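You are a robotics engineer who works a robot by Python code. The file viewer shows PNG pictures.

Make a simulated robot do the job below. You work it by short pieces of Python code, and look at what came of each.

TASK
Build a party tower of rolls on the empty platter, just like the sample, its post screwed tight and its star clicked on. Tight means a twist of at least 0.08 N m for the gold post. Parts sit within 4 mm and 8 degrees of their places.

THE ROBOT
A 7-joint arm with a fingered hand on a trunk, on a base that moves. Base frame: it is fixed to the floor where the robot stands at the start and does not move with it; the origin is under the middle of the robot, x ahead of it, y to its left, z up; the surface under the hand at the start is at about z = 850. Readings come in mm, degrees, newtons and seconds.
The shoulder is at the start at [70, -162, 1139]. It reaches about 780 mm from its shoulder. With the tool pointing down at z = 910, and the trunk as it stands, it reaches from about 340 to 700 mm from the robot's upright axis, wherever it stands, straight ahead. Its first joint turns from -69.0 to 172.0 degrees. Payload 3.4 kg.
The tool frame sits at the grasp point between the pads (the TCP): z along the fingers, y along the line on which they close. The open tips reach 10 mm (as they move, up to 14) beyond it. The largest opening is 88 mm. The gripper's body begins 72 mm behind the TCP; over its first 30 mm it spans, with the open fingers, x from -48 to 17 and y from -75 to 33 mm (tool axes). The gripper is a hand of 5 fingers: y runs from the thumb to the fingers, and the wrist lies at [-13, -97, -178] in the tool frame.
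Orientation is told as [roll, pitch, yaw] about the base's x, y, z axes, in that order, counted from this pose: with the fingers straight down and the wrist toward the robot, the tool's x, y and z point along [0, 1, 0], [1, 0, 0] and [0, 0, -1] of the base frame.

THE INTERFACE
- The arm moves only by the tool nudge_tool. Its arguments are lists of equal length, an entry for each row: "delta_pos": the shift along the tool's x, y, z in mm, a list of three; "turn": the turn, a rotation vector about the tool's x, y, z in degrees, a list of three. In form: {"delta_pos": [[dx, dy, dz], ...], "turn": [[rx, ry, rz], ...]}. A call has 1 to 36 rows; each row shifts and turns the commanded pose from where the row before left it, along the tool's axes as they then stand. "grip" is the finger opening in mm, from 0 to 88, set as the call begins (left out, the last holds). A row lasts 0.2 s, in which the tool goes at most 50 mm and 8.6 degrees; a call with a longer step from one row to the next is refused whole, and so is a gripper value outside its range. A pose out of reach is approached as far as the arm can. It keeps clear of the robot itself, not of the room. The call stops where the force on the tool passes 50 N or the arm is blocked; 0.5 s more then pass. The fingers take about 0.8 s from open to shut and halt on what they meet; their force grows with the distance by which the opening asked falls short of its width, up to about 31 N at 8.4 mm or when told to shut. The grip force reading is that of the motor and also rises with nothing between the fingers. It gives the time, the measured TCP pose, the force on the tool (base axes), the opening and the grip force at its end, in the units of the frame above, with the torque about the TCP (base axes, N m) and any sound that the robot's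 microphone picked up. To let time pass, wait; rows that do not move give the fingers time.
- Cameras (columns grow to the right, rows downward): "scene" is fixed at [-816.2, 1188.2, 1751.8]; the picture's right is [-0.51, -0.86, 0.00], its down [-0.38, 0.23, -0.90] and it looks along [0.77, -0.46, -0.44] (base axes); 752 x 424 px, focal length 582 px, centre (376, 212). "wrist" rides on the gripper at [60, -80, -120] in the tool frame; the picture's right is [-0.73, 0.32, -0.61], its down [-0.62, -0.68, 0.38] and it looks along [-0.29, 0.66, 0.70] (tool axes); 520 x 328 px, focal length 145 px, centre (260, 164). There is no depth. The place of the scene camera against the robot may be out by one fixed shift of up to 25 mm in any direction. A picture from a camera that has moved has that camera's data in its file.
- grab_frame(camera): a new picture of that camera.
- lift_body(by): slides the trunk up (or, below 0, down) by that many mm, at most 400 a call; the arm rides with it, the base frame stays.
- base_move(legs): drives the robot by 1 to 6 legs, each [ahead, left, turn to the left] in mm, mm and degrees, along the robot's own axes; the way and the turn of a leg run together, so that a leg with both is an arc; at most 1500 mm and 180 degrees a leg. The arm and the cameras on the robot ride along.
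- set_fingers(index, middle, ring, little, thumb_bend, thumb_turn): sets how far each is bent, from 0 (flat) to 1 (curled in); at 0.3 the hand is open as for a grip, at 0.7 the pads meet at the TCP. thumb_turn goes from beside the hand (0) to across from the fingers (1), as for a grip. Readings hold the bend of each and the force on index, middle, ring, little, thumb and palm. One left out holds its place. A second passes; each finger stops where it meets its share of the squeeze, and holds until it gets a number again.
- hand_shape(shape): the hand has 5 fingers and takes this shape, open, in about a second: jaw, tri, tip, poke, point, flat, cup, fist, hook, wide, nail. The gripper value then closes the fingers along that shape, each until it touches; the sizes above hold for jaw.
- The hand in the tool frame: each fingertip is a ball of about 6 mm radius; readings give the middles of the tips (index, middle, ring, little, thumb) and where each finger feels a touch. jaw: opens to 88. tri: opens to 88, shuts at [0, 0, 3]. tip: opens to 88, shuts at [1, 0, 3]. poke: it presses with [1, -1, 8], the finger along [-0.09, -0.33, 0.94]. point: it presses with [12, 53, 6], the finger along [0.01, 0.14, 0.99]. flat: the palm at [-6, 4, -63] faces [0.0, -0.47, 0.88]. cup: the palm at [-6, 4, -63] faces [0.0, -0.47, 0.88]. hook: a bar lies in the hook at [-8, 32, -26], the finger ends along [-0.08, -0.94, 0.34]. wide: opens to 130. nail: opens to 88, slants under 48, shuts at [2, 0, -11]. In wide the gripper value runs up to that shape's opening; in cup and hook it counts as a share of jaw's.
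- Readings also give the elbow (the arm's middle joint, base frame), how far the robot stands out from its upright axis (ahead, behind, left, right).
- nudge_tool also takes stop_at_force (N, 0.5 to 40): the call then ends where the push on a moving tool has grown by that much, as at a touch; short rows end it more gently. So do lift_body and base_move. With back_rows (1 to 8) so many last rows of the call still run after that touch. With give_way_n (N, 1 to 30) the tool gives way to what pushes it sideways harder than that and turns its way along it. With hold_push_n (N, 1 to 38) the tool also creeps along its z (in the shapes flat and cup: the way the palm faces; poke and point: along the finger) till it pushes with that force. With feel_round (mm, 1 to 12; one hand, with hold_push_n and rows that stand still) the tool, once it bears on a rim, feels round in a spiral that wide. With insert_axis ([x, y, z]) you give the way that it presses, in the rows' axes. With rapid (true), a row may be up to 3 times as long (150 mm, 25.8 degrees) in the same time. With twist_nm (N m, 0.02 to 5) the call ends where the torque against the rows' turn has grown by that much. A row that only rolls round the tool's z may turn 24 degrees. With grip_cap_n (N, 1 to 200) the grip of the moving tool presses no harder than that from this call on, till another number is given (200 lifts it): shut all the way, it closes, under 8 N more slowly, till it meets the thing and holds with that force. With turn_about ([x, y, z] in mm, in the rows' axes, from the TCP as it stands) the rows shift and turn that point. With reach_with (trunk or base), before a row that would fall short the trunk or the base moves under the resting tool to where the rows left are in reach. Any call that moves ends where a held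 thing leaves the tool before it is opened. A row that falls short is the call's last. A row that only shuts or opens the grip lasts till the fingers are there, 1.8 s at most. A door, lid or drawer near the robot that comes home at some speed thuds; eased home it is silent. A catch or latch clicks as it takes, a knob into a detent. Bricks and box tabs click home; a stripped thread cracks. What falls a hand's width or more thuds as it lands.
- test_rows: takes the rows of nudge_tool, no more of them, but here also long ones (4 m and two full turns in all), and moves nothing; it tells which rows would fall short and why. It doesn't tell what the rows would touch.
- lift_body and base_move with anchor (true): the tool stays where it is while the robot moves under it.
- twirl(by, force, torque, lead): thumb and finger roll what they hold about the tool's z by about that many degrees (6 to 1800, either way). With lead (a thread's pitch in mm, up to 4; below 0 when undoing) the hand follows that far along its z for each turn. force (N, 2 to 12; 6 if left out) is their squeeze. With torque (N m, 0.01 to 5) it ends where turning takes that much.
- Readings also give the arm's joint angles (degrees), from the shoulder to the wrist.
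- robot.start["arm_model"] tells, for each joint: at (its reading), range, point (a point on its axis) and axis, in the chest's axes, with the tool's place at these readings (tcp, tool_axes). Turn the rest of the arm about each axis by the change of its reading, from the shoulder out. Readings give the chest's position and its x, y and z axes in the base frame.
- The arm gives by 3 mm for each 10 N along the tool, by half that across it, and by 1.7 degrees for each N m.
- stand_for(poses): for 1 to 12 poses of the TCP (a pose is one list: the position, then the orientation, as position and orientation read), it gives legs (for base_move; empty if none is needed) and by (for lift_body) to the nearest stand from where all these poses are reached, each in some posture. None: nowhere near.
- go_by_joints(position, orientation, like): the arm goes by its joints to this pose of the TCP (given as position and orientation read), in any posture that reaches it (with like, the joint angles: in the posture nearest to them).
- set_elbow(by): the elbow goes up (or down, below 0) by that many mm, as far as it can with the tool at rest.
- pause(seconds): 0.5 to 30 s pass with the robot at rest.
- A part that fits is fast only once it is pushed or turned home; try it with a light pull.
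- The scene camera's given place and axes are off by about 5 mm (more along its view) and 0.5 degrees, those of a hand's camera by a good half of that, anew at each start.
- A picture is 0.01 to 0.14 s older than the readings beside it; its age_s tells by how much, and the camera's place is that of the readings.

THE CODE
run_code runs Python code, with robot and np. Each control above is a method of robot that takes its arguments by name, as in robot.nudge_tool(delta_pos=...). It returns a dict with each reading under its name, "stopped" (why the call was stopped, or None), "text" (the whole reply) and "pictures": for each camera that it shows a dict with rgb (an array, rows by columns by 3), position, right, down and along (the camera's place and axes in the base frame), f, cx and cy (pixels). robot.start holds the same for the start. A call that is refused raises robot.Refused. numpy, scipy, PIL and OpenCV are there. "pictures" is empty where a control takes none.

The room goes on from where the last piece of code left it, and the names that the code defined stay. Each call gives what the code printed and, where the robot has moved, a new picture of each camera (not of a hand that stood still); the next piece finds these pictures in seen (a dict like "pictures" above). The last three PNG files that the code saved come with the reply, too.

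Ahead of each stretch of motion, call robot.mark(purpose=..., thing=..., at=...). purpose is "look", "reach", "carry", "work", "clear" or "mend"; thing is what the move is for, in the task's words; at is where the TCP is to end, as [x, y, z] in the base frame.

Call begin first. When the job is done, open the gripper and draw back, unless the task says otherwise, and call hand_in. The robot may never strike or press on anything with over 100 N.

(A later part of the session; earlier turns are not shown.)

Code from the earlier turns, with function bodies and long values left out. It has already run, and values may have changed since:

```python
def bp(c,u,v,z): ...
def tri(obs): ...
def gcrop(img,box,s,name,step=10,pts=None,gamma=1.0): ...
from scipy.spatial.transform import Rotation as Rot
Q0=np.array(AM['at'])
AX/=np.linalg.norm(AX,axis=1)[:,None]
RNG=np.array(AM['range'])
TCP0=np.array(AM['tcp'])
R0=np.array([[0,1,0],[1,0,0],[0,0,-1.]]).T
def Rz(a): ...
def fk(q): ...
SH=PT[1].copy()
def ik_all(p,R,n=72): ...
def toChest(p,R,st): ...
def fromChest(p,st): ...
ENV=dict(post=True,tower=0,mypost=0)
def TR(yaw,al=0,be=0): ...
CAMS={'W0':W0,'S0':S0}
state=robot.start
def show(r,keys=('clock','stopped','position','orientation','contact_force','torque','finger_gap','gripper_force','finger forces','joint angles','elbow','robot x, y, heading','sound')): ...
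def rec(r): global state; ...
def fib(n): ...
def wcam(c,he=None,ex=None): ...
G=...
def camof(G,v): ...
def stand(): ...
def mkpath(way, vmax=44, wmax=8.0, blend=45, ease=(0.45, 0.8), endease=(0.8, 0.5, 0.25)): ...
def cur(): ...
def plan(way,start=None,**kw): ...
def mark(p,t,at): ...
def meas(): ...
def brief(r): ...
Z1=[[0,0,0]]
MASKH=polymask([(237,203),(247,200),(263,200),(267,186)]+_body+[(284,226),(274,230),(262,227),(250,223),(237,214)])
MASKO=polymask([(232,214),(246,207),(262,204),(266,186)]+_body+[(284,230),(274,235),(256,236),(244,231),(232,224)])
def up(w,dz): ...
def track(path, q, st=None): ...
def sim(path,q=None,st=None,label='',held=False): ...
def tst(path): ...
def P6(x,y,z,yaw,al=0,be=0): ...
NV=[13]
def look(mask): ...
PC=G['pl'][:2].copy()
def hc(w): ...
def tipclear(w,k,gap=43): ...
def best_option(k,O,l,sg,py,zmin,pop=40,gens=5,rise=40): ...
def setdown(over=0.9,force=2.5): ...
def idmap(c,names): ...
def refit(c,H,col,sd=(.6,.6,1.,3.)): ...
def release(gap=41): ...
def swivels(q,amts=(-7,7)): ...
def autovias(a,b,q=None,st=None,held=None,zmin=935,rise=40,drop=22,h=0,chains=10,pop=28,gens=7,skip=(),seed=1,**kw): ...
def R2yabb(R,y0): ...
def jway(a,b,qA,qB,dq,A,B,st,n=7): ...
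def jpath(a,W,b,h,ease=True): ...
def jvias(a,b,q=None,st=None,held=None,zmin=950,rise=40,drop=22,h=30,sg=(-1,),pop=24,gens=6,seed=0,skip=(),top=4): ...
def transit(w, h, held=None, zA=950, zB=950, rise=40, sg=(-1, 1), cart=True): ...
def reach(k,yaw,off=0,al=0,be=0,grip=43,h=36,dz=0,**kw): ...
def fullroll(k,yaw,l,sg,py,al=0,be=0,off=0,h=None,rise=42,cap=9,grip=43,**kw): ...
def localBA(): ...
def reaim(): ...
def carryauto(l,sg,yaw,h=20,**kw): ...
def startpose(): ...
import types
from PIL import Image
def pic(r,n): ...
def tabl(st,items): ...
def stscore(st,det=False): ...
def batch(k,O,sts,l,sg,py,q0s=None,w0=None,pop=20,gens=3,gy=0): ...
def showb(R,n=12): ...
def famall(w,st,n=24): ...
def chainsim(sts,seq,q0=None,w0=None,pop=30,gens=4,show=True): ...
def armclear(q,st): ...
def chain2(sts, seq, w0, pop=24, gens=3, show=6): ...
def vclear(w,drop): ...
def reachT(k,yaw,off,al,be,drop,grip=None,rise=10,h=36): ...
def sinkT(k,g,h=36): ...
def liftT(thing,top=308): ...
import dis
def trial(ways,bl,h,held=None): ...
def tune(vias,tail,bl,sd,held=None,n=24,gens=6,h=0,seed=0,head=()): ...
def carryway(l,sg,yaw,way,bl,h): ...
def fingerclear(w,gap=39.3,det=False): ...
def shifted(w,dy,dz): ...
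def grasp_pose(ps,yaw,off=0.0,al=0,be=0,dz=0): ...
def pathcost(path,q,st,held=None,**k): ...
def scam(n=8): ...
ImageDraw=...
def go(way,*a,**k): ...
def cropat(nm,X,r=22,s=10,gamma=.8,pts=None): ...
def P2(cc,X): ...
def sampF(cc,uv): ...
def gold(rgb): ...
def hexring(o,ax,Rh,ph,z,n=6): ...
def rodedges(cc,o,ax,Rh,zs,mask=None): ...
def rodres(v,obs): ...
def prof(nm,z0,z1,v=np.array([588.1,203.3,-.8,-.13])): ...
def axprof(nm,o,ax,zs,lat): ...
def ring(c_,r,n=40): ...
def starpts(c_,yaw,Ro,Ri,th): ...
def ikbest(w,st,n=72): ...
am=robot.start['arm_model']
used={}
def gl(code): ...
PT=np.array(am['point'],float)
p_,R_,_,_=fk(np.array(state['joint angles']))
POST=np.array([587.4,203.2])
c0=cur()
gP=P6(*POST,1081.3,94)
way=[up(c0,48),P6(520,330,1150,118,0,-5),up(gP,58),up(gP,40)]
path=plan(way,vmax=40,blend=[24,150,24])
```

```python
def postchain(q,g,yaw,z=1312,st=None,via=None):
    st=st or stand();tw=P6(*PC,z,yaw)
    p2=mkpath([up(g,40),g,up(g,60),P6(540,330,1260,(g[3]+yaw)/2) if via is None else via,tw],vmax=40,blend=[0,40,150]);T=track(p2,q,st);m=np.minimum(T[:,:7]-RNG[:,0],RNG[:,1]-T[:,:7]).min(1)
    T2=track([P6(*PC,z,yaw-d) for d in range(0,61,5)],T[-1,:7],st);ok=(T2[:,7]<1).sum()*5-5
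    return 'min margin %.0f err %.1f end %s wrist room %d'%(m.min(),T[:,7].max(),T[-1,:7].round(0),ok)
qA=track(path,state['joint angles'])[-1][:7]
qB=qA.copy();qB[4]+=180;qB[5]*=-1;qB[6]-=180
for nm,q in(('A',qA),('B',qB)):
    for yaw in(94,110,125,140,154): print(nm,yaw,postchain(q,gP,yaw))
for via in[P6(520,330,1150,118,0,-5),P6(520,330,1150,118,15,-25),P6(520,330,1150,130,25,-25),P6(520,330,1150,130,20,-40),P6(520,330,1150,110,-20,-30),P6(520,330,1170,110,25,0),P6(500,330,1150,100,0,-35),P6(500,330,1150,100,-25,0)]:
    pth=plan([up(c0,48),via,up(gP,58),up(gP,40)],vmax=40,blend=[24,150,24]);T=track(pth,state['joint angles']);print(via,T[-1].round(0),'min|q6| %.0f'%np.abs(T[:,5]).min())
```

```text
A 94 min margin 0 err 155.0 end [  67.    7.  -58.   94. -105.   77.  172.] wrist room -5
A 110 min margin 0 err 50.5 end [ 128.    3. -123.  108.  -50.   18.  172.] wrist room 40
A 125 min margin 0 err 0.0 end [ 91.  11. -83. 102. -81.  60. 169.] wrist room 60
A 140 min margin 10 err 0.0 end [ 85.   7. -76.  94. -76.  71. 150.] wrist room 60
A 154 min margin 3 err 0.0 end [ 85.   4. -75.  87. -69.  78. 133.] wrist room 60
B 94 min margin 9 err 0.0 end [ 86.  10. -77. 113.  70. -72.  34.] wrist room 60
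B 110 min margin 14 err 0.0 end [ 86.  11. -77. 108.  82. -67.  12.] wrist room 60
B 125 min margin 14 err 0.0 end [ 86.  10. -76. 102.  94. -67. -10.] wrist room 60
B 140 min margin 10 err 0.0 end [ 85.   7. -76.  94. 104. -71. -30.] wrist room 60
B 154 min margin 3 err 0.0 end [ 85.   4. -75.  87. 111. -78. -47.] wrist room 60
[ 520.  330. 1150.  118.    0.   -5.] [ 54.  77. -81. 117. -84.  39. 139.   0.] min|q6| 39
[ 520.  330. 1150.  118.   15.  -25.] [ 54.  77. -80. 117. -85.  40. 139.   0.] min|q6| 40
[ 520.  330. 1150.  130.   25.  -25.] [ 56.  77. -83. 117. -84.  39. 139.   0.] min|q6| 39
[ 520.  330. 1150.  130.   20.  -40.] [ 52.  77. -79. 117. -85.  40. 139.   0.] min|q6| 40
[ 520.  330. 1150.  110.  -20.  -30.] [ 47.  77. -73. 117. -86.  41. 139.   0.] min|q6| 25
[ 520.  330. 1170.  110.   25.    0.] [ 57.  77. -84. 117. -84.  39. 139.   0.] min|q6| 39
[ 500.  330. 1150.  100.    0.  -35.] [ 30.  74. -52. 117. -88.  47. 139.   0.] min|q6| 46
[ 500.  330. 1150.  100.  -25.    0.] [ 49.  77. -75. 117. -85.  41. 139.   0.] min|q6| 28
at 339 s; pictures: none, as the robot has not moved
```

```python
st=stand()
for yaw in(110,125,135,145,154):
    pc,Rc=toChest(np.r_[PC,1312],TR(yaw),(*st[:3],312));q,e,m,wr=ik_all(pc,Rc,72)
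    ok=(q[:,5]>0)&(m>8)&(q[:,2]<0)
    print(yaw,[(q[i].round(0).astype(int).tolist(),int(m[i])) for i in np.where(ok)[0]][::2])
for yaw in(94,154):
    pc,Rc=toChest(np.r_[POST,1081],TR(yaw),st);q,e,m,wr=ik_all(pc,Rc,72)
    ok=(q[:,5]>0)&(m>8)&(q[:,2]<0)
    print('pick',yaw,[(q[i].round(0).astype(int).tolist(),int(m[i])) for i in np.where(ok)[0]][::2])
```

```text
110 [([139, -7, -137, 108, 27, 13, 104], 10), ([134, -2, -131, 108, -17, 13, 143], 16)]
125 [([137, -7, -138, 102, 25, 26, 92], 8), ([132, -2, -132, 102, 2, 24, 111], 15), ([126, 2, -125, 102, -21, 26, 131], 22), ([120, 6, -117, 102, -41, 30, 146], 25), ([113, 9, -109, 102, -55, 36, 157], 15), ([106, 11, -101, 102, -65, 43, 163], 8)]
135 [([135, -8, -139, 97, 23, 35, 86], 8), ([130, -3, -132, 97, 5, 33, 101], 15), ([125, 1, -125, 97, -13, 33, 115], 22), ([119, 4, -117, 97, -30, 36, 128], 27), ([112, 7, -109, 97, -44, 41, 138], 30), ([106, 9, -101, 97, -55, 47, 146], 26), ([99, 10, -93, 97, -65, 54, 151], 21), ([92, 10, -84, 97, -72, 62, 154], 17), ([85, 8, -76, 97, -79, 70, 157], 11)]
145 [([133, -10, -139, 92, 20, 43, 81], 8), ([128, -5, -132, 92, 5, 42, 92], 15), ([123, -1, -125, 92, -10, 42, 104], 22), ([117, 3, -117, 92, -24, 44, 114], 25), ([111, 5, -109, 92, -37, 48, 124], 28), ([105, 7, -101, 92, -48, 53, 131], 27), ([98, 8, -93, 92, -57, 59, 137], 21), ([92, 7, -84, 92, -66, 66, 141], 14)]
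154 [([129, -9, -136, 87, 11, 50, 81], 11), ([124, -5, -128, 87, -2, 49, 90], 18), ([119, -1, -121, 87, -14, 50, 100], 21), ([113, 2, -113, 87, -27, 53, 109], 24), ([107, 4, -105, 87, -38, 57, 116], 24), ([101, 5, -97, 87, -48, 62, 123], 19), ([95, 5, -89, 87, -57, 68, 128], 13)]
pick 94 [([90, 70, -132, 112, -72, 20, 129], 14), ([69, 74, -105, 112, -81, 29, 134], 31), ([42, 73, -73, 112, -87, 37, 135], 31), ([21, 70, -47, 112, -92, 46, 135], 31), ([9, 63, -29, 112, -96, 55, 135], 25), ([3, 56, -18, 112, -100, 64, 133], 17), ([0, 49, -9, 112, -104, 73, 131], 8)]
pick 154 [([94, 50, -137, 93, -42, 55, 61], 9), ([86, 55, -123, 93, -52, 60, 67], 20), ([75, 58, -107, 93, -60, 67, 72], 14)]
at 339 s; pictures: none, as the robot has not moved
```

```python
r=go(way,'reach','gold post',vmax=40,blend=[24,150,24])
assert not r['stopped']
r=rec(robot.hand_shape(shape='tip'));brief(r);print(r['fingertips'],r['bend'],cur(),state['joint angles'])
look(MASKO);VP1='W%d'%NV[0];cc=wcam(CAMS[VP1])
def postpts(o,ax,zs,ph=4,Rh=8.0,z0=880):
    P=[hexring(o,ax,Rh,ph,z) for z in np.arange(zs,z0,-4)];H_=hexring(o,ax,Rh,ph,zs);s=np.linspace(0,1,6)[:,None,None]
    P.append((H_*(1-s)+np.roll(H_,1,0)*s).reshape(-1,3));P+= [ring(o+ax*(z-o[2])/ax[2],3.2,16) for z in(zs,zs+10)];P.append([o+ax*(zs+12-o[2])/ax[2]]);return np.concatenate(P)
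o=np.array([588.1,203.3,1000]);ax=np.array([-.008,-.0013,1])
Image.fromarray(cropat(cc,[587,203,1060],r=48,s=9,pts=postpts(o,ax,1086.2))).save('a.png')
```

```text
14 rows err 0 margin 19 (j4 row 8) step 10 end [ 54.  77. -81. 117. -84.  39. 139.] {'hand-tower': (23, 0)}
clock: 342.9 | stopped: None | position: [589.5, 202.6, 1120.3] | orientation: [0.3, 0.1, 94.2] | contact_force: [-0.1, -0.9, 0.2] | finger_gap: 37.4 | gripper_force: 0.2 | finger forces: [0.0, 0.0, 0.0, 0.0, 0.0, 0.0]
clock: 343.8 | stopped: None | position: [589.6, 202.6, 1120.4] | orientation: [0.3, 0.1, 94.2] | contact_force: [0.5, 0.2, 0.0] | finger_gap: 80.9 | gripper_force: 0.0 | finger forces: [0.1, 0.1, 0.0, 0.1, 0.1, 0.0]
[[0.1, 46.6, 3.2], [-7.2, -2.9, -36.4], [-20.5, -5.4, -46.9], [-30.3, -6.3, -51.4], [-0.1, -48.6, 1.2]] [0.32, 0.91, 0.95, 0.96, 0.34, 0.98] [ 589.6         202.6        1120.4          94.1994764     0.10000137    0.29999954] [53.3, 76.6, -79.8, 116.6, -84.5, 40.2, 138.7]
at 344 s; pictures: scene, wrist, a.png
```

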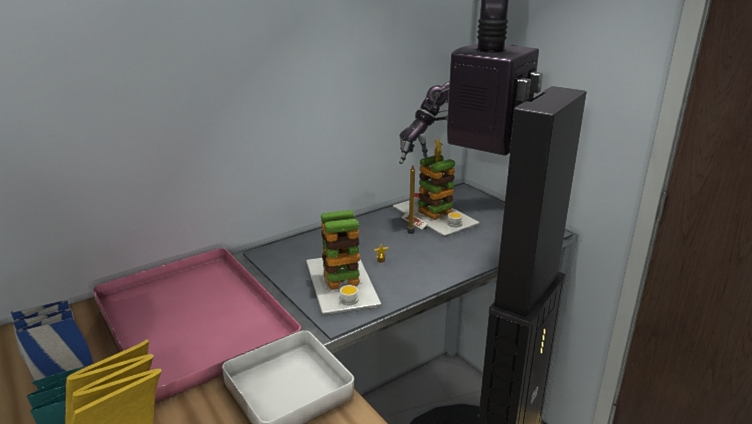

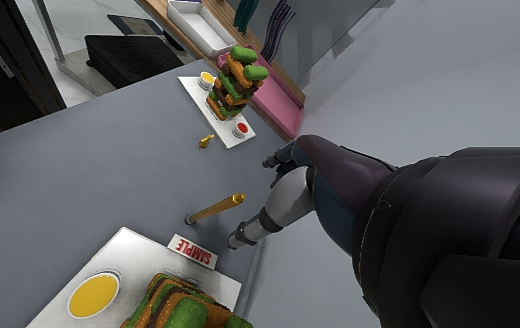

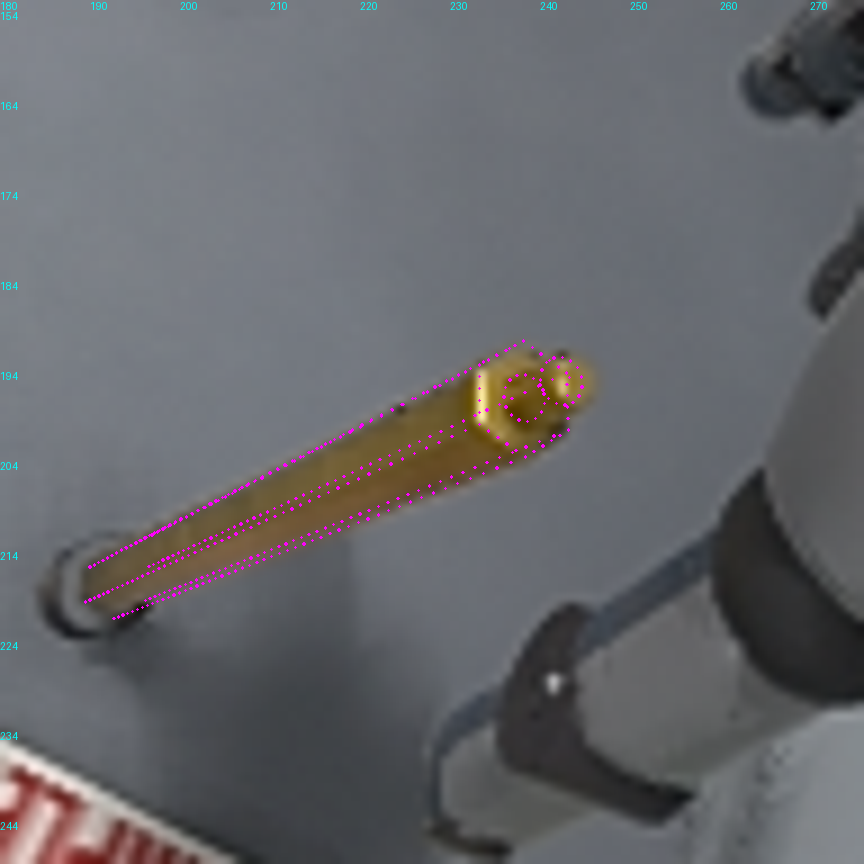

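```python
X0=o+ax*(1086.2-1000);uv0=P2(cc,X0)[0];X1=np.ravel(bp(cc,uv0[0]+.35,uv0[1]+.55,1086.2));print(X0,X1,cur())
POST=X1[:2]+ax[:2]*(-8)
gP=P6(*POST,1081.3,94);gP[:2]-=(TR(94)@np.array([.5,-.8,0]))[:2];print(gP)
r=go([gP],'reach','gold post',vmax=14,grip=26,minclear=-50,test=False)
print(r['fingertips'],cur())
look(MASKH);VP2='W%d'%NV[0];cc=wcam(CAMS[VP2]);o=o+np.r_[X1[:2]-X0[:2],0]
Image.fromarray(cropat(cc,[587,203,1075],r=40,s=10,pts=postpts(o,ax,1086.2))).save('a.png')
```

```text
[ 587.4104   203.18794 1086.2    ] [ 588.17447912  202.91906608 1086.2       ] [ 589.65104753  203.30791348 1120.51944732   94.22549423    0.06327897    0.3582653 ]
[ 588.68145597  203.76239555 1081.3          94.            0.            0.        ]
 6 rows err 0 margin 27 (j4 row 0) step 1 end [ 49.  73. -82. 112. -86.  35. 136.] {'hand-post': (10, 5)}
clock: 349.2 | stopped: None | position: [588.0, 204.7, 1081.8] | orientation: [-0.2, -0.2, 94.2] | contact_force: [0.2, 0.7, -0.4] | finger_gap: 26.8 | gripper_force: 0.0 | finger forces: [0.1, 0.0, 0.1, 0.0, 0.0, 0.0]
[[0.3, 18.4, 3.7], [-6.6, -2.9, -39.6], [-20.5, -5.4, -46.9], [-30.3, -6.3, -51.4], [-0.4, -19.2, 2.5]] [ 588.          204.7        1081.8          94.19930187   -0.20000122   -0.19999878]
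at 349 s; pictures: scene, wrist, a.png
```

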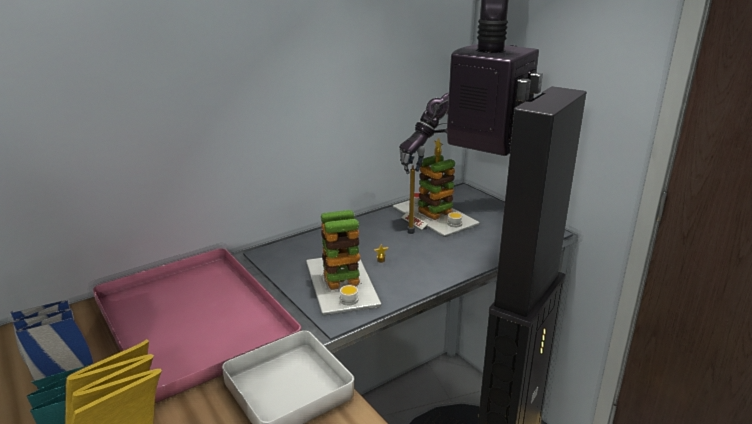

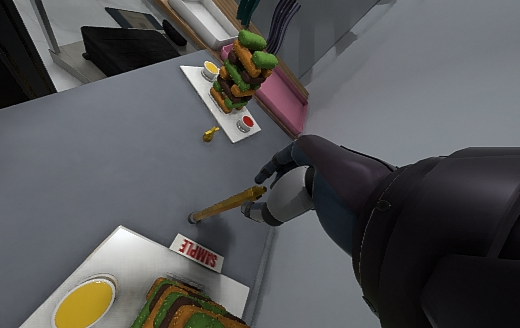

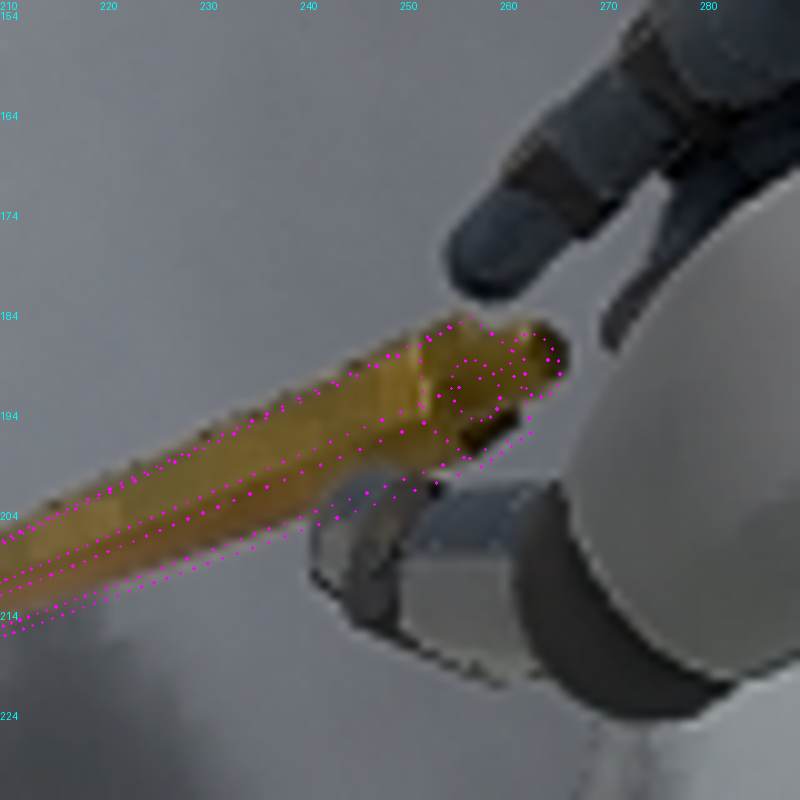

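```python
p,R=CAMS[VP2]['tcp'];X0=o+ax*(1086.2-1000);uv0=P2(cc,X0)[0];X1=np.ravel(bp(cc,uv0[0]-.3,uv0[1]-.9,1086.2));print(R.T@(X0-p),R.T@(X1-p),p)
o=o+np.r_[X1[:2]-X0[:2],0]
tips=np.array(state['fingertips'])[[0,4]];print(tips)
sph=np.concatenate([(t_+6*fib(150))@R.T+p for t_ in tips])
Image.fromarray(cropat(cc,[587,203,1075],r=30,s=14,pts=np.r_[postpts(o,ax,1086.2),sph])).save('a.png')
```

```text
[-0.01730805 -2.25734783 -4.64576684] [ 0.71613873 -1.6050853  -4.64680722] [ 588.0123384   205.18581309 1081.56161271]
[[  0.3  18.4   3.7]
 [ -0.4 -19.2   2.5]]
at 349 s; pictures: a.png
```

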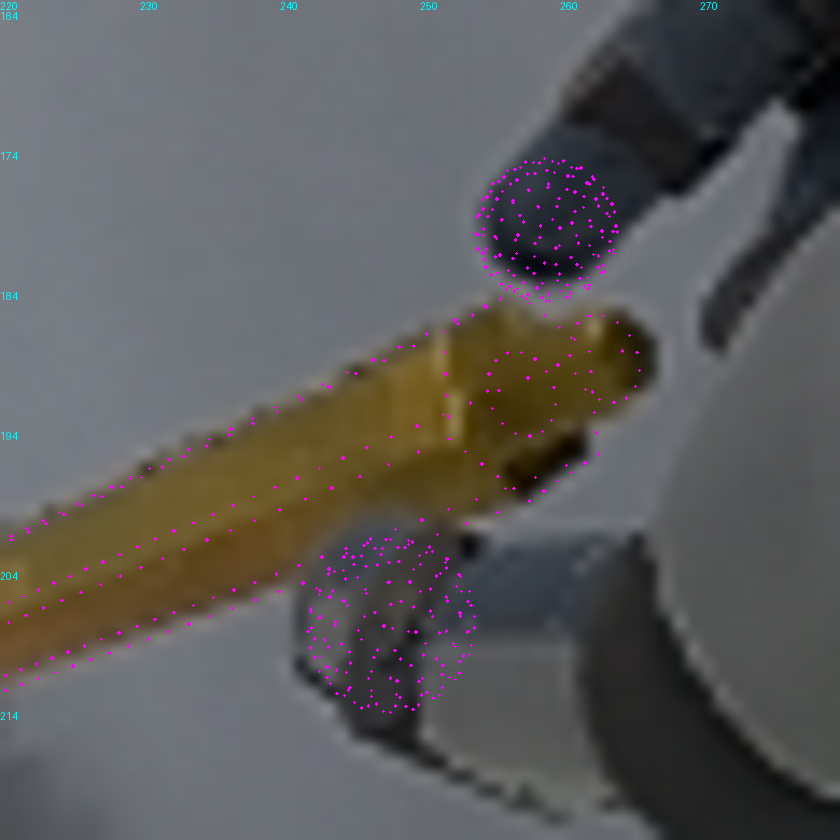

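```python
mark('reach','gold post',cur()[:3])
r=rec(robot.nudge_tool(delta_pos=Z1,turn=Z1,grip=0,grip_cap_n=14));brief(r);print(r['fingertips'],r.get('touch'),r.get('mean force'))
look(MASKH);VP3='W%d'%NV[0]
assert 9<r['finger_gap']<16
c0=cur();p,R=meas()
mark('carry','gold post',up(c0,32)[:3])
d=R.T@np.array([0,0,1.])
r=rec(robot.nudge_tool(delta_pos=[[float(x) for x in d*s_] for s_ in(3,6,10,13)],turn=Z1*4,stop_at_force=9));show(r);print(r['fingertips'],r.get('touch'),r.get('mean force'))
look(MASKH);VP4='W%d'%NV[0];cc=wcam(CAMS[VP4]);sc_=scam(8)
Image.fromarray(np.hstack([cropat(cc,[589,203,900],r=20,s=14),cropat(sc_,[589,203,895],r=20,s=14)])).save('a.png')
Image.fromarray(np.hstack([cropat(VP3,[587,203,1040],r=40,s=7),cropat(cc,[587,203,1072],r=40,s=7)])).save('b.png')
```

```text
clock: 350.3 | stopped: None | position: [588.0, 204.6, 1081.6] | orientation: [-0.2, -0.1, 94.2] | contact_force: [-0.5, -0.1, 0.2] | finger_gap: 14.3 | gripper_force: 11.3 | finger forces: [0.0, 0.0, 0.0, 0.1, 0.0, 0.0]
[[1.5, 3.6, 0.5], [-6.6, -3.1, -42.8], [-20.8, -6.7, -48.4], [-29.7, -7.3, -53.3], [1.0, -6.2, -0.1]] None [-0.13, -0.1, 0.07]
clock: 351.6 | stopped: stopped in row 1: the held thing left the tool; the commanded pose is now the measured one | position: [588.1, 204.8, 1081.9] | orientation: [-0.2, -0.1, 94.2] | contact_force: [0.5, 0.3, 0.0] | torque: [0.01, 0.02, 0.04] | finger_gap: 0.1 | gripper_force: 14.5 | finger forces: [0.0, 0.0, 0.0, 0.0, 0.0, 0.0] | joint angles: [52.5, 73.8, -85.4, 112.7, -86.0, 34.3, 136.1] | elbow: [494.3, -100.6, 1379.1] | robot x, y, heading: [158.1, 244.3, 25.0]
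[[2.5, 3.5, 2.5], [-6.6, -3.1, -42.8], [-21.0, -6.6, -49.5], [-29.7, -6.9, -53.8], [-1.4, -2.8, 1.6]] None None
at 352 s; pictures: scene, wrist, a.png, b.png
```

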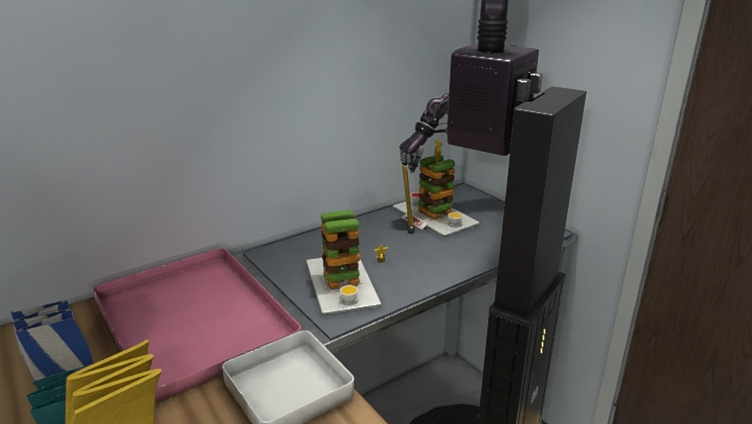

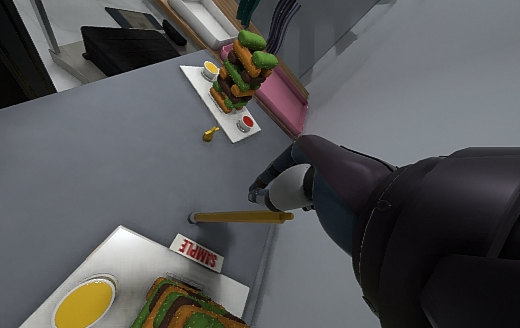

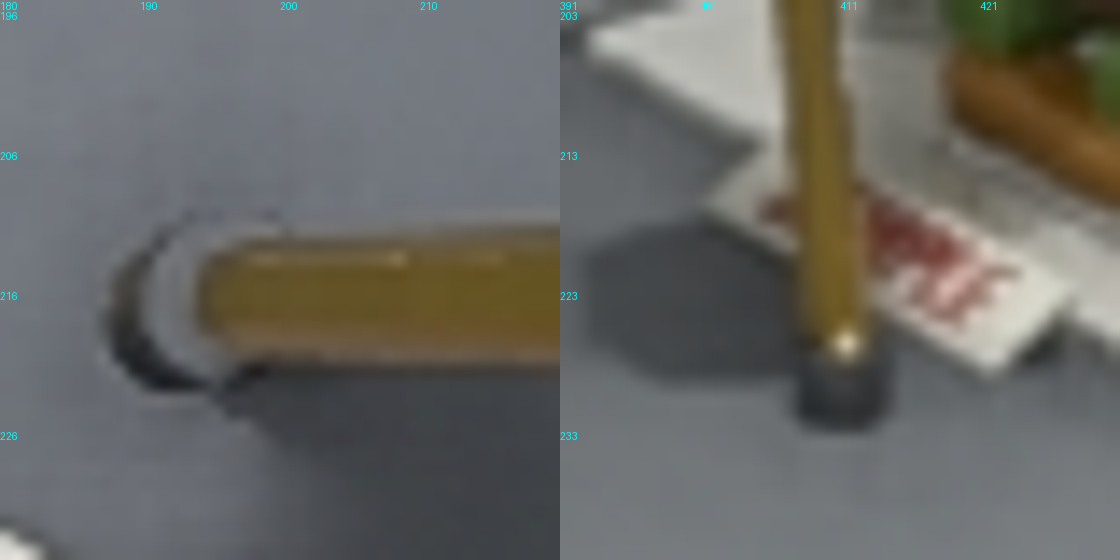

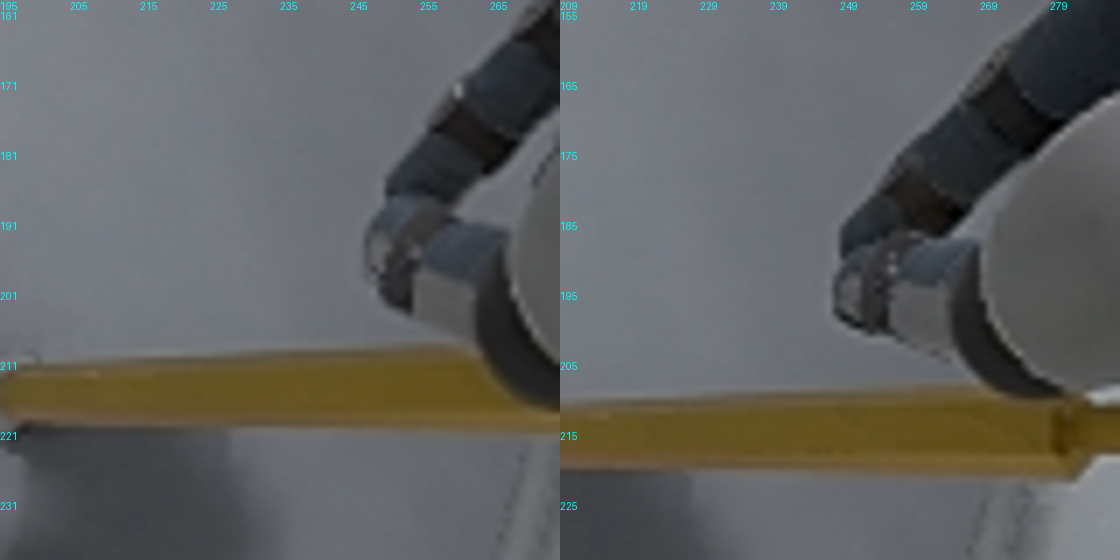

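```python
look(MASKH);VP5='W%d'%NV[0];cc=wcam(CAMS[VP5]);sc_=scam(10)
gcrop(cc['rgb'],(180,180,310,240),9,'a.png',gamma=.8)
gcrop(sc_['rgb'],(385,135,445,240),9,'b.png',gamma=.8)
print(np.abs(CAMS[VP5]['F']-CAMS[VP4]['F'])[205:228,190:300].max(),state['clock'])
```

```text
5.0 351.6
at 352 s; pictures: a.png, b.png
```

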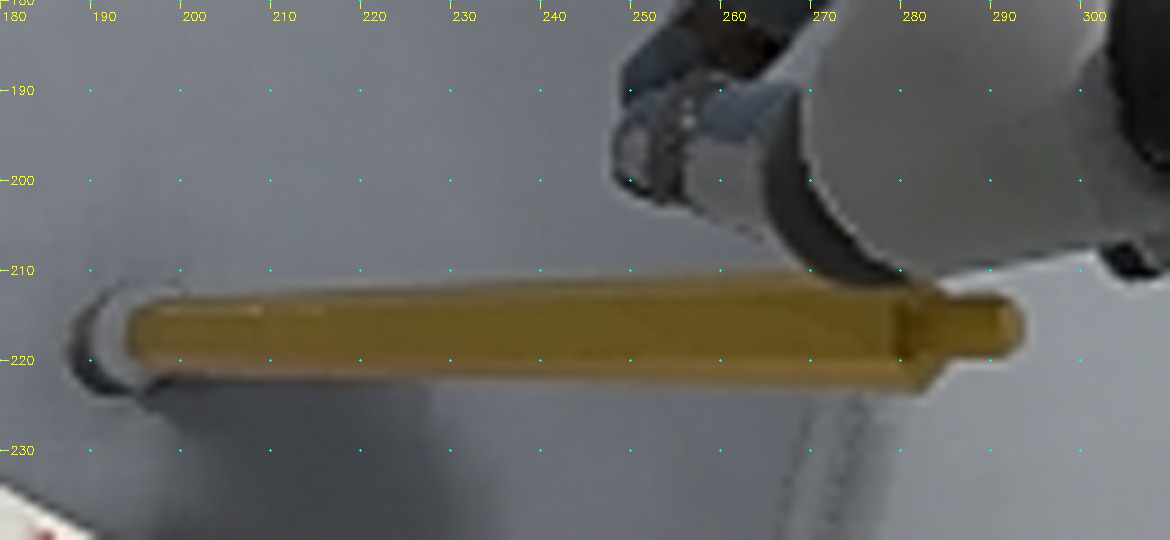

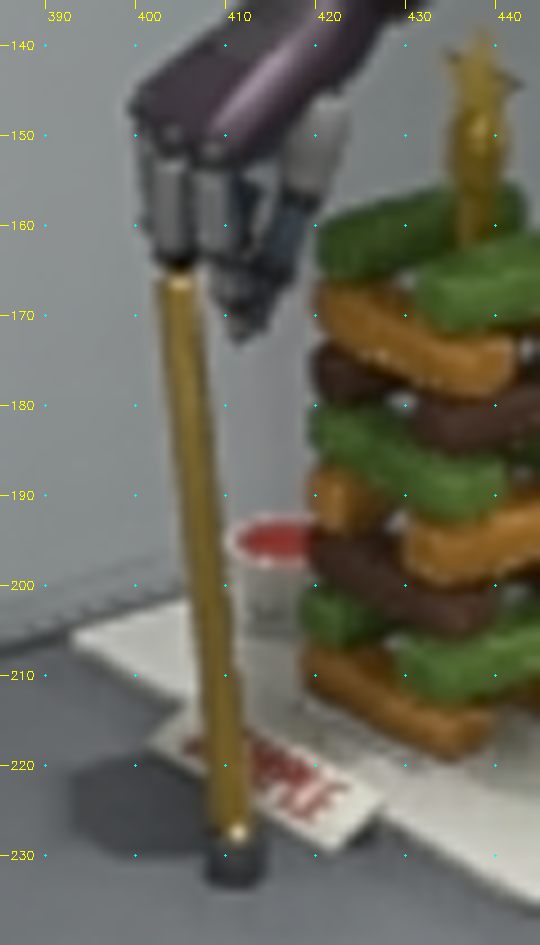

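```python
def lineobs_(cc,o,ax,zs,mask=None): return rodedges(cc,o,ax,8.0,zs,mask)
print(tri([(cc,281.5,217),(sc_,405,166)]) if True else None)
p,R=CAMS[VP5]['tcp']
Image.fromarray(np.hstack([cropat(VP2,[589,203,872],r=16,s=16,gamma=.7),cropat(VP5,[589,203,872],r=16,s=16,gamma=.7)])).save('a.png')
s_old=camof(G,'S1')
Image.fromarray(np.hstack([cropat(s_old,[589,203,875],r=14,s=18,gamma=.7),cropat(sc_,[589,203,875],r=14,s=18,gamma=.7)])).save('b.png')
# shoulder on the wrist ray at 208..226 mm from the foot
for zf,L in((878,208),(862,224)):
    foot=np.array([589.2,203.4,zf]);d=np.ravel(bp(cc,281.5,217,1000))-cc['position'];d/=np.linalg.norm(d)
    ts=np.arange(60,300,.2);X=cc['position']+ts[:,None]*d;i=np.where(np.linalg.norm(X-foot,axis=1)<L)[0][0];print(X[i],R.T@(X[i]-p),np.degrees(np.arccos((X[i]-foot)[2]/L)),P2(sc_,X[i]))
```

```text
(array([ 632.15065572,  203.50442611, 1082.5503304 ]), [array([ 0.6, -0. ]), array([0.1, 0.1])])
[ 632.25133348  203.66884374 1081.46588719] [-43.84942486  -4.7903403    0.37830203] 11.985170421113267 [[405.06392474 166.45307847]]
[ 631.91731097  203.38841079 1081.87793856] [-43.49772807  -5.0449279   -0.03581693] 11.00877771683561 [[405.19628106 166.34954428]]
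at 352 s; pictures: a.png, b.png
```

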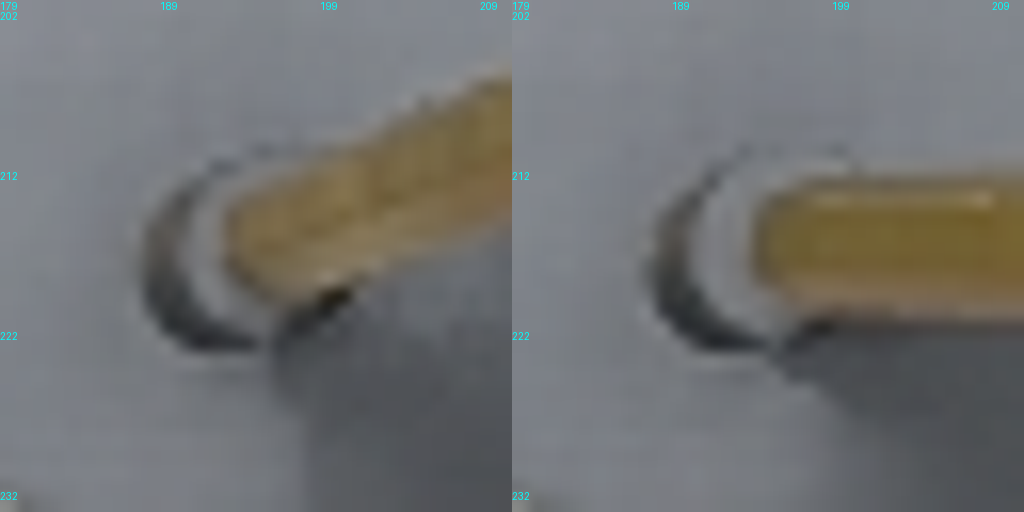

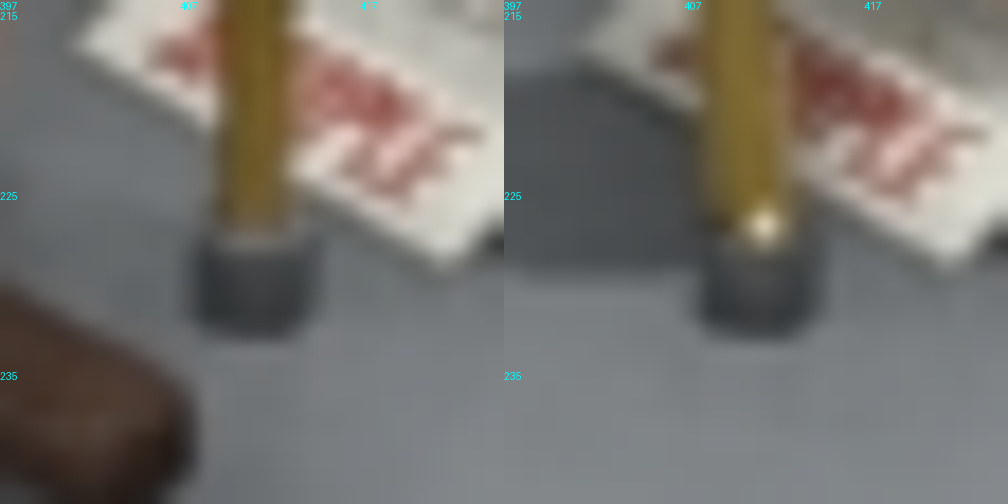

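```python
def rodprof(cc,foot,top,t0,t1,n=25):
    u=(top-foot)/np.linalg.norm(top-foot);S=[];s=np.arange(-13,13.01,.1)
    for t_ in np.linspace(t0,t1,n):
        c_=top-u*t_;d=c_-cc['position'];d-=u*(d@u);D=np.linalg.norm(d);d/=D;l=np.cross(u,d);S.append(sampF(cc,P2(cc,c_+s[:,None]*l)))
    return s,np.mean(S,0),np.degrees(np.arctan2(d[1],d[0])),D
def plotp(items,name):
    tiles=[]
    for lab,(s,m,az,D) in items:
        im=Image.new('RGB',(420,260),'white');d=ImageDraw.Draw(im)
        for x in range(-12,13,2): d.line([((x+13)*16,0),((x+13)*16,260)],fill=(215,215,215));d.text(((x+13)*16-4,245),str(x),fill='black')
        for k,col in enumerate(('red','green','blue')): d.line([((a+13)*16,240-b*1.4) for a,b in zip(s,m[:,k])],fill=col)
        d.text((5,3),'%s az %.1f D %.0f'%(lab,az,D),fill='black');tiles.append(np.array(im))
    Image.fromarray(np.hstack(tiles)).save(name)
foot=np.array([590.3,203.4,878.]);top=np.array([632.2,203.6,1081.7])
plotp([('top',rodprof(cc,foot,top,14,40)),('mid',rodprof(cc,foot,top,50,100)),('low',rodprof(cc,foot,top,120,180))],'a.png')
u_=(top-foot)/np.linalg.norm(top-foot)
for yaw in(70,85,94,110,125):
    R_=Rz(yaw);zt=R0.T@(R_.T@-u_) if False else TR(yaw).T@-u_
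    be=np.degrees(np.arctan2(zt[0],np.hypot(zt[1],zt[2])));al=np.degrees(np.arctan2(-zt[1],zt[2]));w=P6(*top,yaw,al,be);print(yaw,round(al,1),round(be,1),(TR(*w[3:])[:,2]+u_).round(3),int(hc(w)),ikbest(w,stand())[0].round(0),track([up(cur(),40),up(w,40),w],state['joint angles'])[-1].round(0))
```

```text
70 4.1 10.9 [ 0.    -0.001  0.   ] 39 41.0 [ 55.  70. -84. 103. -85.  37. 159.   0.]
85 1.1 11.6 [ 0. -0.  0.] 33 42.0 [ 55.  68. -82.  96. -69.  45. 133.   0.]
94 -0.8 11.6 [-0.  0.  0.] 29 38.0 [ 55.  65. -81.  91. -63.  51. 120.   0.]
110 -4.0 10.9 [-0.     0.001  0.   ] 22 28.0 [ 56.  61. -80.  83. -58.  63. 103.   0.]
125 -6.7 9.5 [0.    0.002 0.   ] 16 19.0 [ 57.  56. -80.  76. -57.  74.  89.   0.]
at 352 s; pictures: a.png
```

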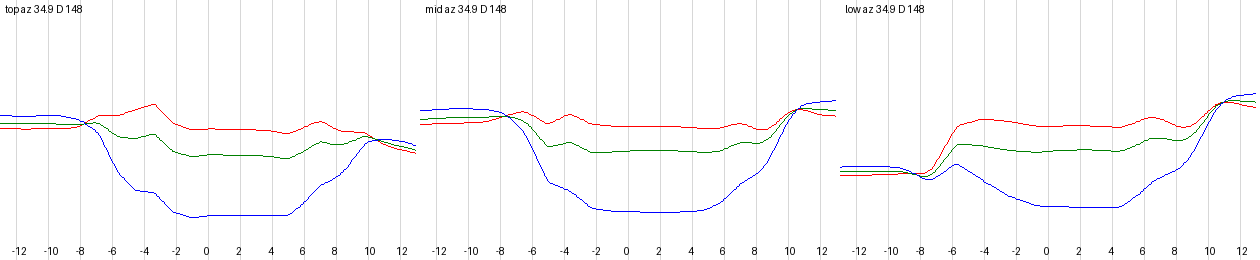

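```python
ENV['post']=False
foot=np.array([589.6,204.4,878.]);top=np.array([631.5,204.7,1081.7]);u_=(top-foot)/np.linalg.norm(top-foot)
def along(top,u,yaw,depth,offs=(0,0)):
    zt=TR(yaw).T@-u;be=np.degrees(np.arcsin(zt[0]));al=np.degrees(np.arctan2(-zt[1],zt[2]));R_=TR(yaw,al,be)
    return P6(*(top-u*depth-R_@np.r_[offs,0]),yaw,al,be)
gP=along(top,u_,95,6.5,(0,0));a1=along(top,u_,95,-34);print(gP,a1,hc(gP),hc(a1))
c0=cur();way=[up(c0,36),a1]
r=go(way,'mend','gold post',vmax=22,blend=[16])
r=rec(robot.hand_shape(shape='tri'));brief(r);print(r['fingertips'],cur())
look(MASKO);VP6='W%d'%NV[0];cc=wcam(CAMS[VP6])
def postpts2(top,u,ph=5,L=204,Rh=8.0):
    Rr=Rot.align_vectors([u],[[0,0,1]])[0].as_matrix();P=postpts(np.zeros(3),np.array([0,0,1.]),0,ph,Rh,-L);return P@Rr.T+top
Image.fromarray(cropat(cc,top-u_*35,r=45,s=9,pts=postpts2(top,u_))).save('a.png')
```

```text
[ 630.19040386  204.69062342 1075.33329991   95.           -0.94302171   11.58581388] [ 638.35019519  204.74904674 1115.00273893   95.           -0.94302171   11.58581388] 46.66871162477872 75.20081878162573
 6 rows err 0 margin 25 (j6 row 5) step 9 end [ 58.  67. -80.  93. -63.  55. 123.] {}
clock: 353.8 | stopped: None | position: [639.8, 202.8, 1116.1] | orientation: [11.7, -1.0, 94.7] | contact_force: [0.2, 0.1, 0.9] | finger_gap: 0.1 | gripper_force: 13.9 | finger forces: [0.0, 0.0, 0.1, 0.0, 0.0, 0.1]
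clock: 354.7 | stopped: None | position: [639.7, 202.9, 1115.9] | orientation: [11.7, -1.0, 94.7] | contact_force: [-0.8, 0.0, -0.5] | finger_gap: 81.4 | gripper_force: 0.0 | finger forces: [0.0, 0.0, 0.0, 0.0, 0.0, 0.1]
[[5.1, 44.0, 3.7], [-8.1, 44.3, 4.4], [-20.6, -6.2, -50.1], [-31.2, -6.4, -53.7], [0.4, -44.0, 2.6]] [ 639.7         202.9        1115.9          94.90707863   -1.02121359   11.69819285]
at 355 s; pictures: scene, wrist, a.png
```

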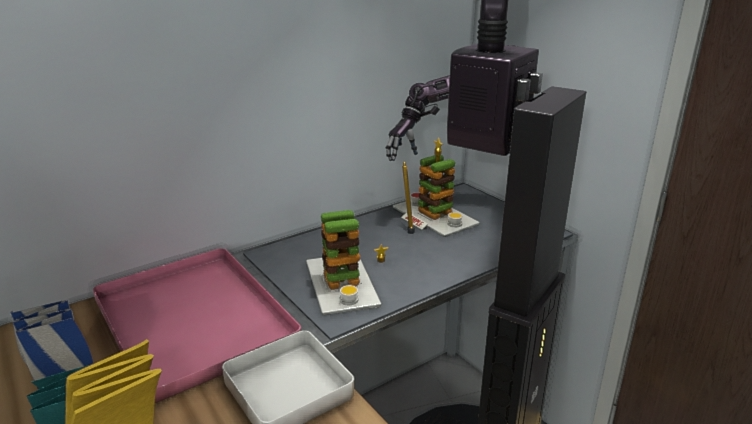

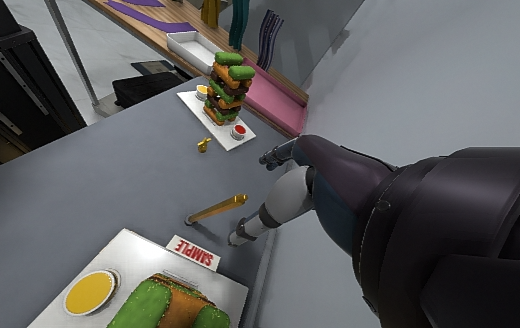

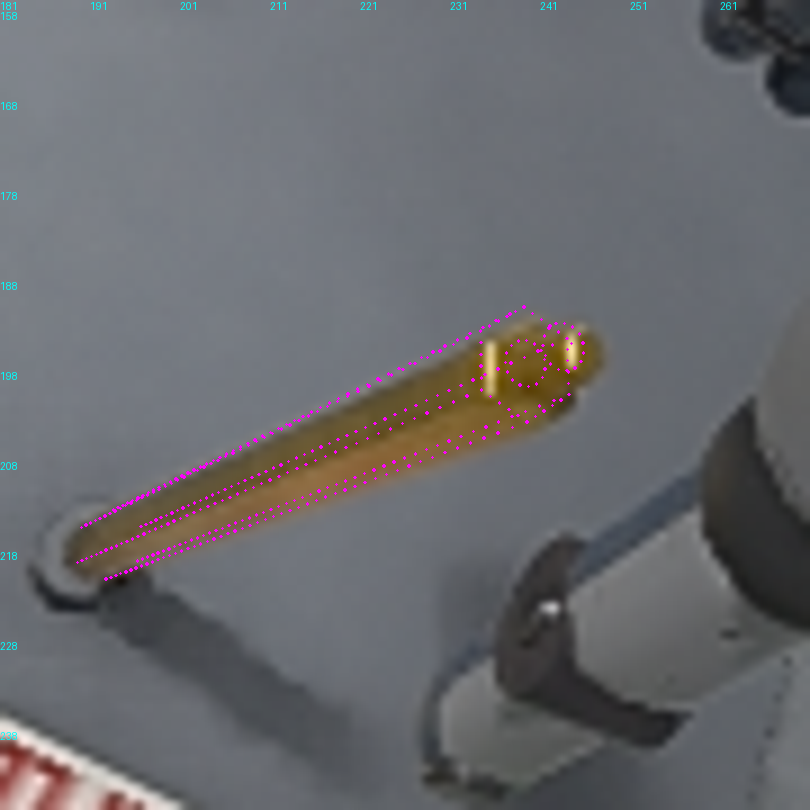

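```python
def movetop(cc,top,u,du,dv):
    uv=P2(cc,top)[0];d=np.ravel(bp(cc,uv[0]+du,uv[1]+dv,top[2]))-cc['position'];t_=((top-cc['position'])@u)/(d@u);return cc['position']+t_*d
top=movetop(cc,top,u_,.5,1.2);u_=(top-foot)/np.linalg.norm(top-foot);print(top)
gP=along(top,u_,95,6.5,(0,-.5));print(gP,cur())
r=go([gP],'mend','gold post',vmax=14,grip=30,test=False)
print(r['fingertips'],cur())
look(MASKH);VP7='W%d'%NV[0];cc=wcam(CAMS[VP7]);p,R=CAMS[VP7]['tcp'];print(R.T@(top-p),R.T@u_)
Image.fromarray(cropat(cc,top-u_*20,r=30,s=14,pts=postpts2(top,u_))).save('a.png')
```

```text
[ 632.86025109  203.8923859  1081.42139305]
[ 631.46677897  204.40642797 1075.07387096   95.           -1.20422053   11.94699022] [ 639.08464125  203.64973886 1115.65629254   94.90326595   -1.07261619   11.70079575]
 6 rows err 0 margin 25 (j6 row 0) step 1 end [ 53.  64. -80.  90. -63.  52. 118.] {}
clock: 356.6 | stopped: None | position: [629.8, 202.9, 1074.3] | orientation: [11.9, -0.9, 94.6] | contact_force: [0.9, 0.2, 0.4] | finger_gap: 30.5 | gripper_force: 0.1 | finger forces: [0.0, 0.0, 0.0, 0.0, 0.1, 0.0]
[[7.2, 20.6, 3.6], [-6.8, 19.9, 2.8], [-21.4, -5.3, -45.8], [-30.4, -6.0, -51.8], [0.2, -20.6, 2.5]] [ 629.8         202.9        1074.3          94.78965126   -0.91976336   11.89851045]
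[-1.46826969  0.48020098 -7.38273056] [-0.00052388 -0.00235721 -0.99999708]
at 357 s; pictures: scene, wrist, a.png
```

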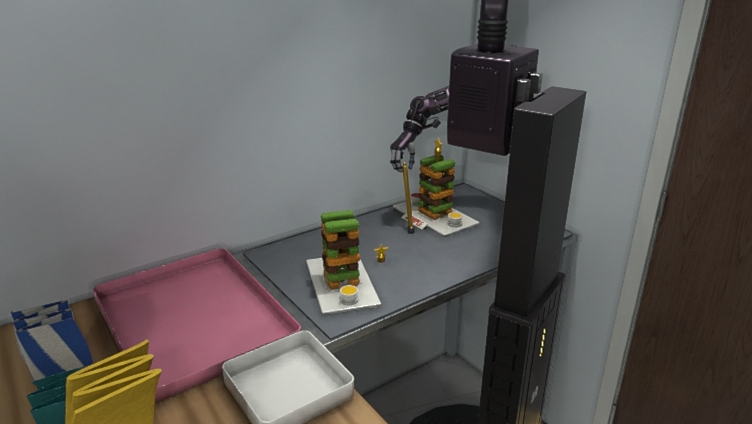

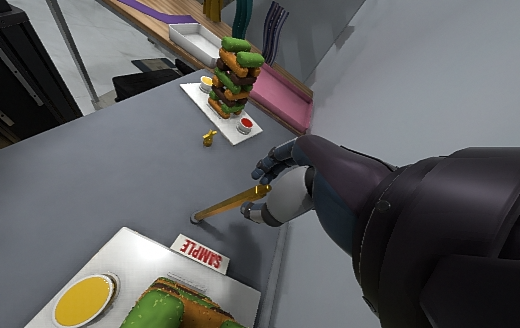

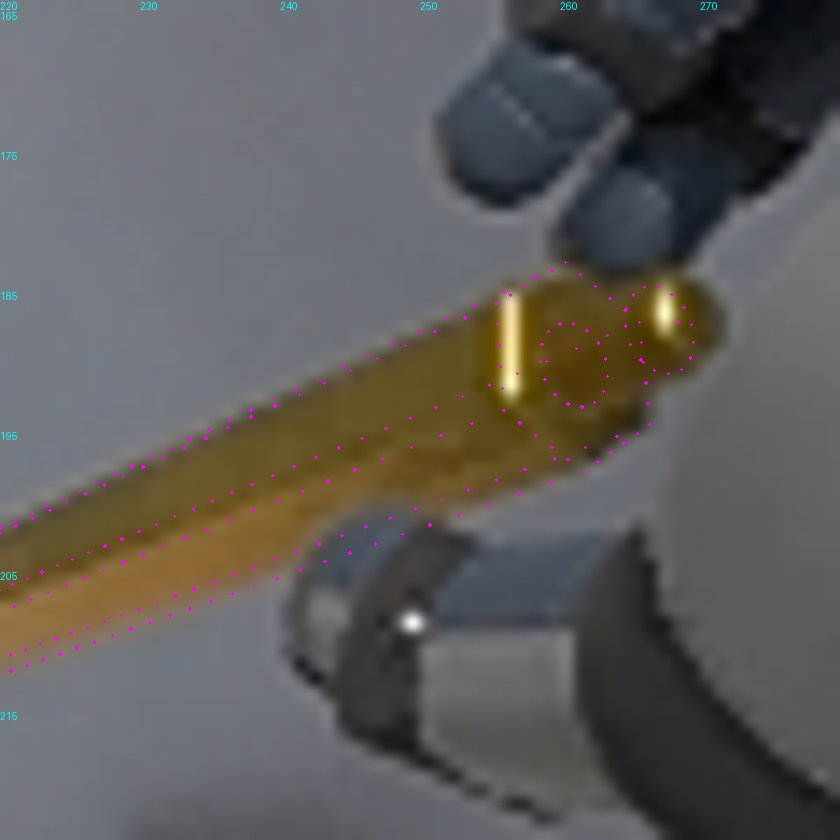

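```python
p,R=meas();mark('mend','gold post',p+R@np.array([-1.4,.6,0]))
r=rec(robot.nudge_tool(delta_pos=[[-1.4,.6,0]]+Z1*7,turn=Z1*8,grip=0,grip_cap_n=6));brief(r);print(r['fingertips'],r.get('touch'),r.get('mean force'))
look(MASKH);VP8='W%d'%NV[0];cc=wcam(CAMS[VP8]);p,R=CAMS[VP8]['tcp'];print(R.T@(top-p),R.T@u_)
Image.fromarray(cropat(cc,top-u_*20,r=30,s=14,pts=postpts2(top,u_))).save('a.png')
```

```text
clock: 358.6 | stopped: None | position: [633.2, 204.1, 1074.8] | orientation: [11.8, -1.1, 94.5] | contact_force: [0.6, -0.5, 1.1] | finger_gap: 11.0 | gripper_force: 4.4 | finger forces: [0.6, 2.2, 0.0, 0.1, 2.9, 0.0]
[[7.0, 10.8, 3.4], [-8.0, 9.2, 3.1], [-21.0, -6.0, -50.3], [-30.2, -6.5, -55.0], [1.0, -11.7, 2.3]] [[4.4, 6.7, 3.3], [-5.7, 5.7, 3.5], None, None, [1.0, -7.4, 2.4]] [-0.07, -0.14, 0.24]
[ 1.54589956 -0.30127468 -6.99616676] [-0.00246722 -0.00027392 -0.99999692]
at 359 s; pictures: scene, wrist, a.png
```

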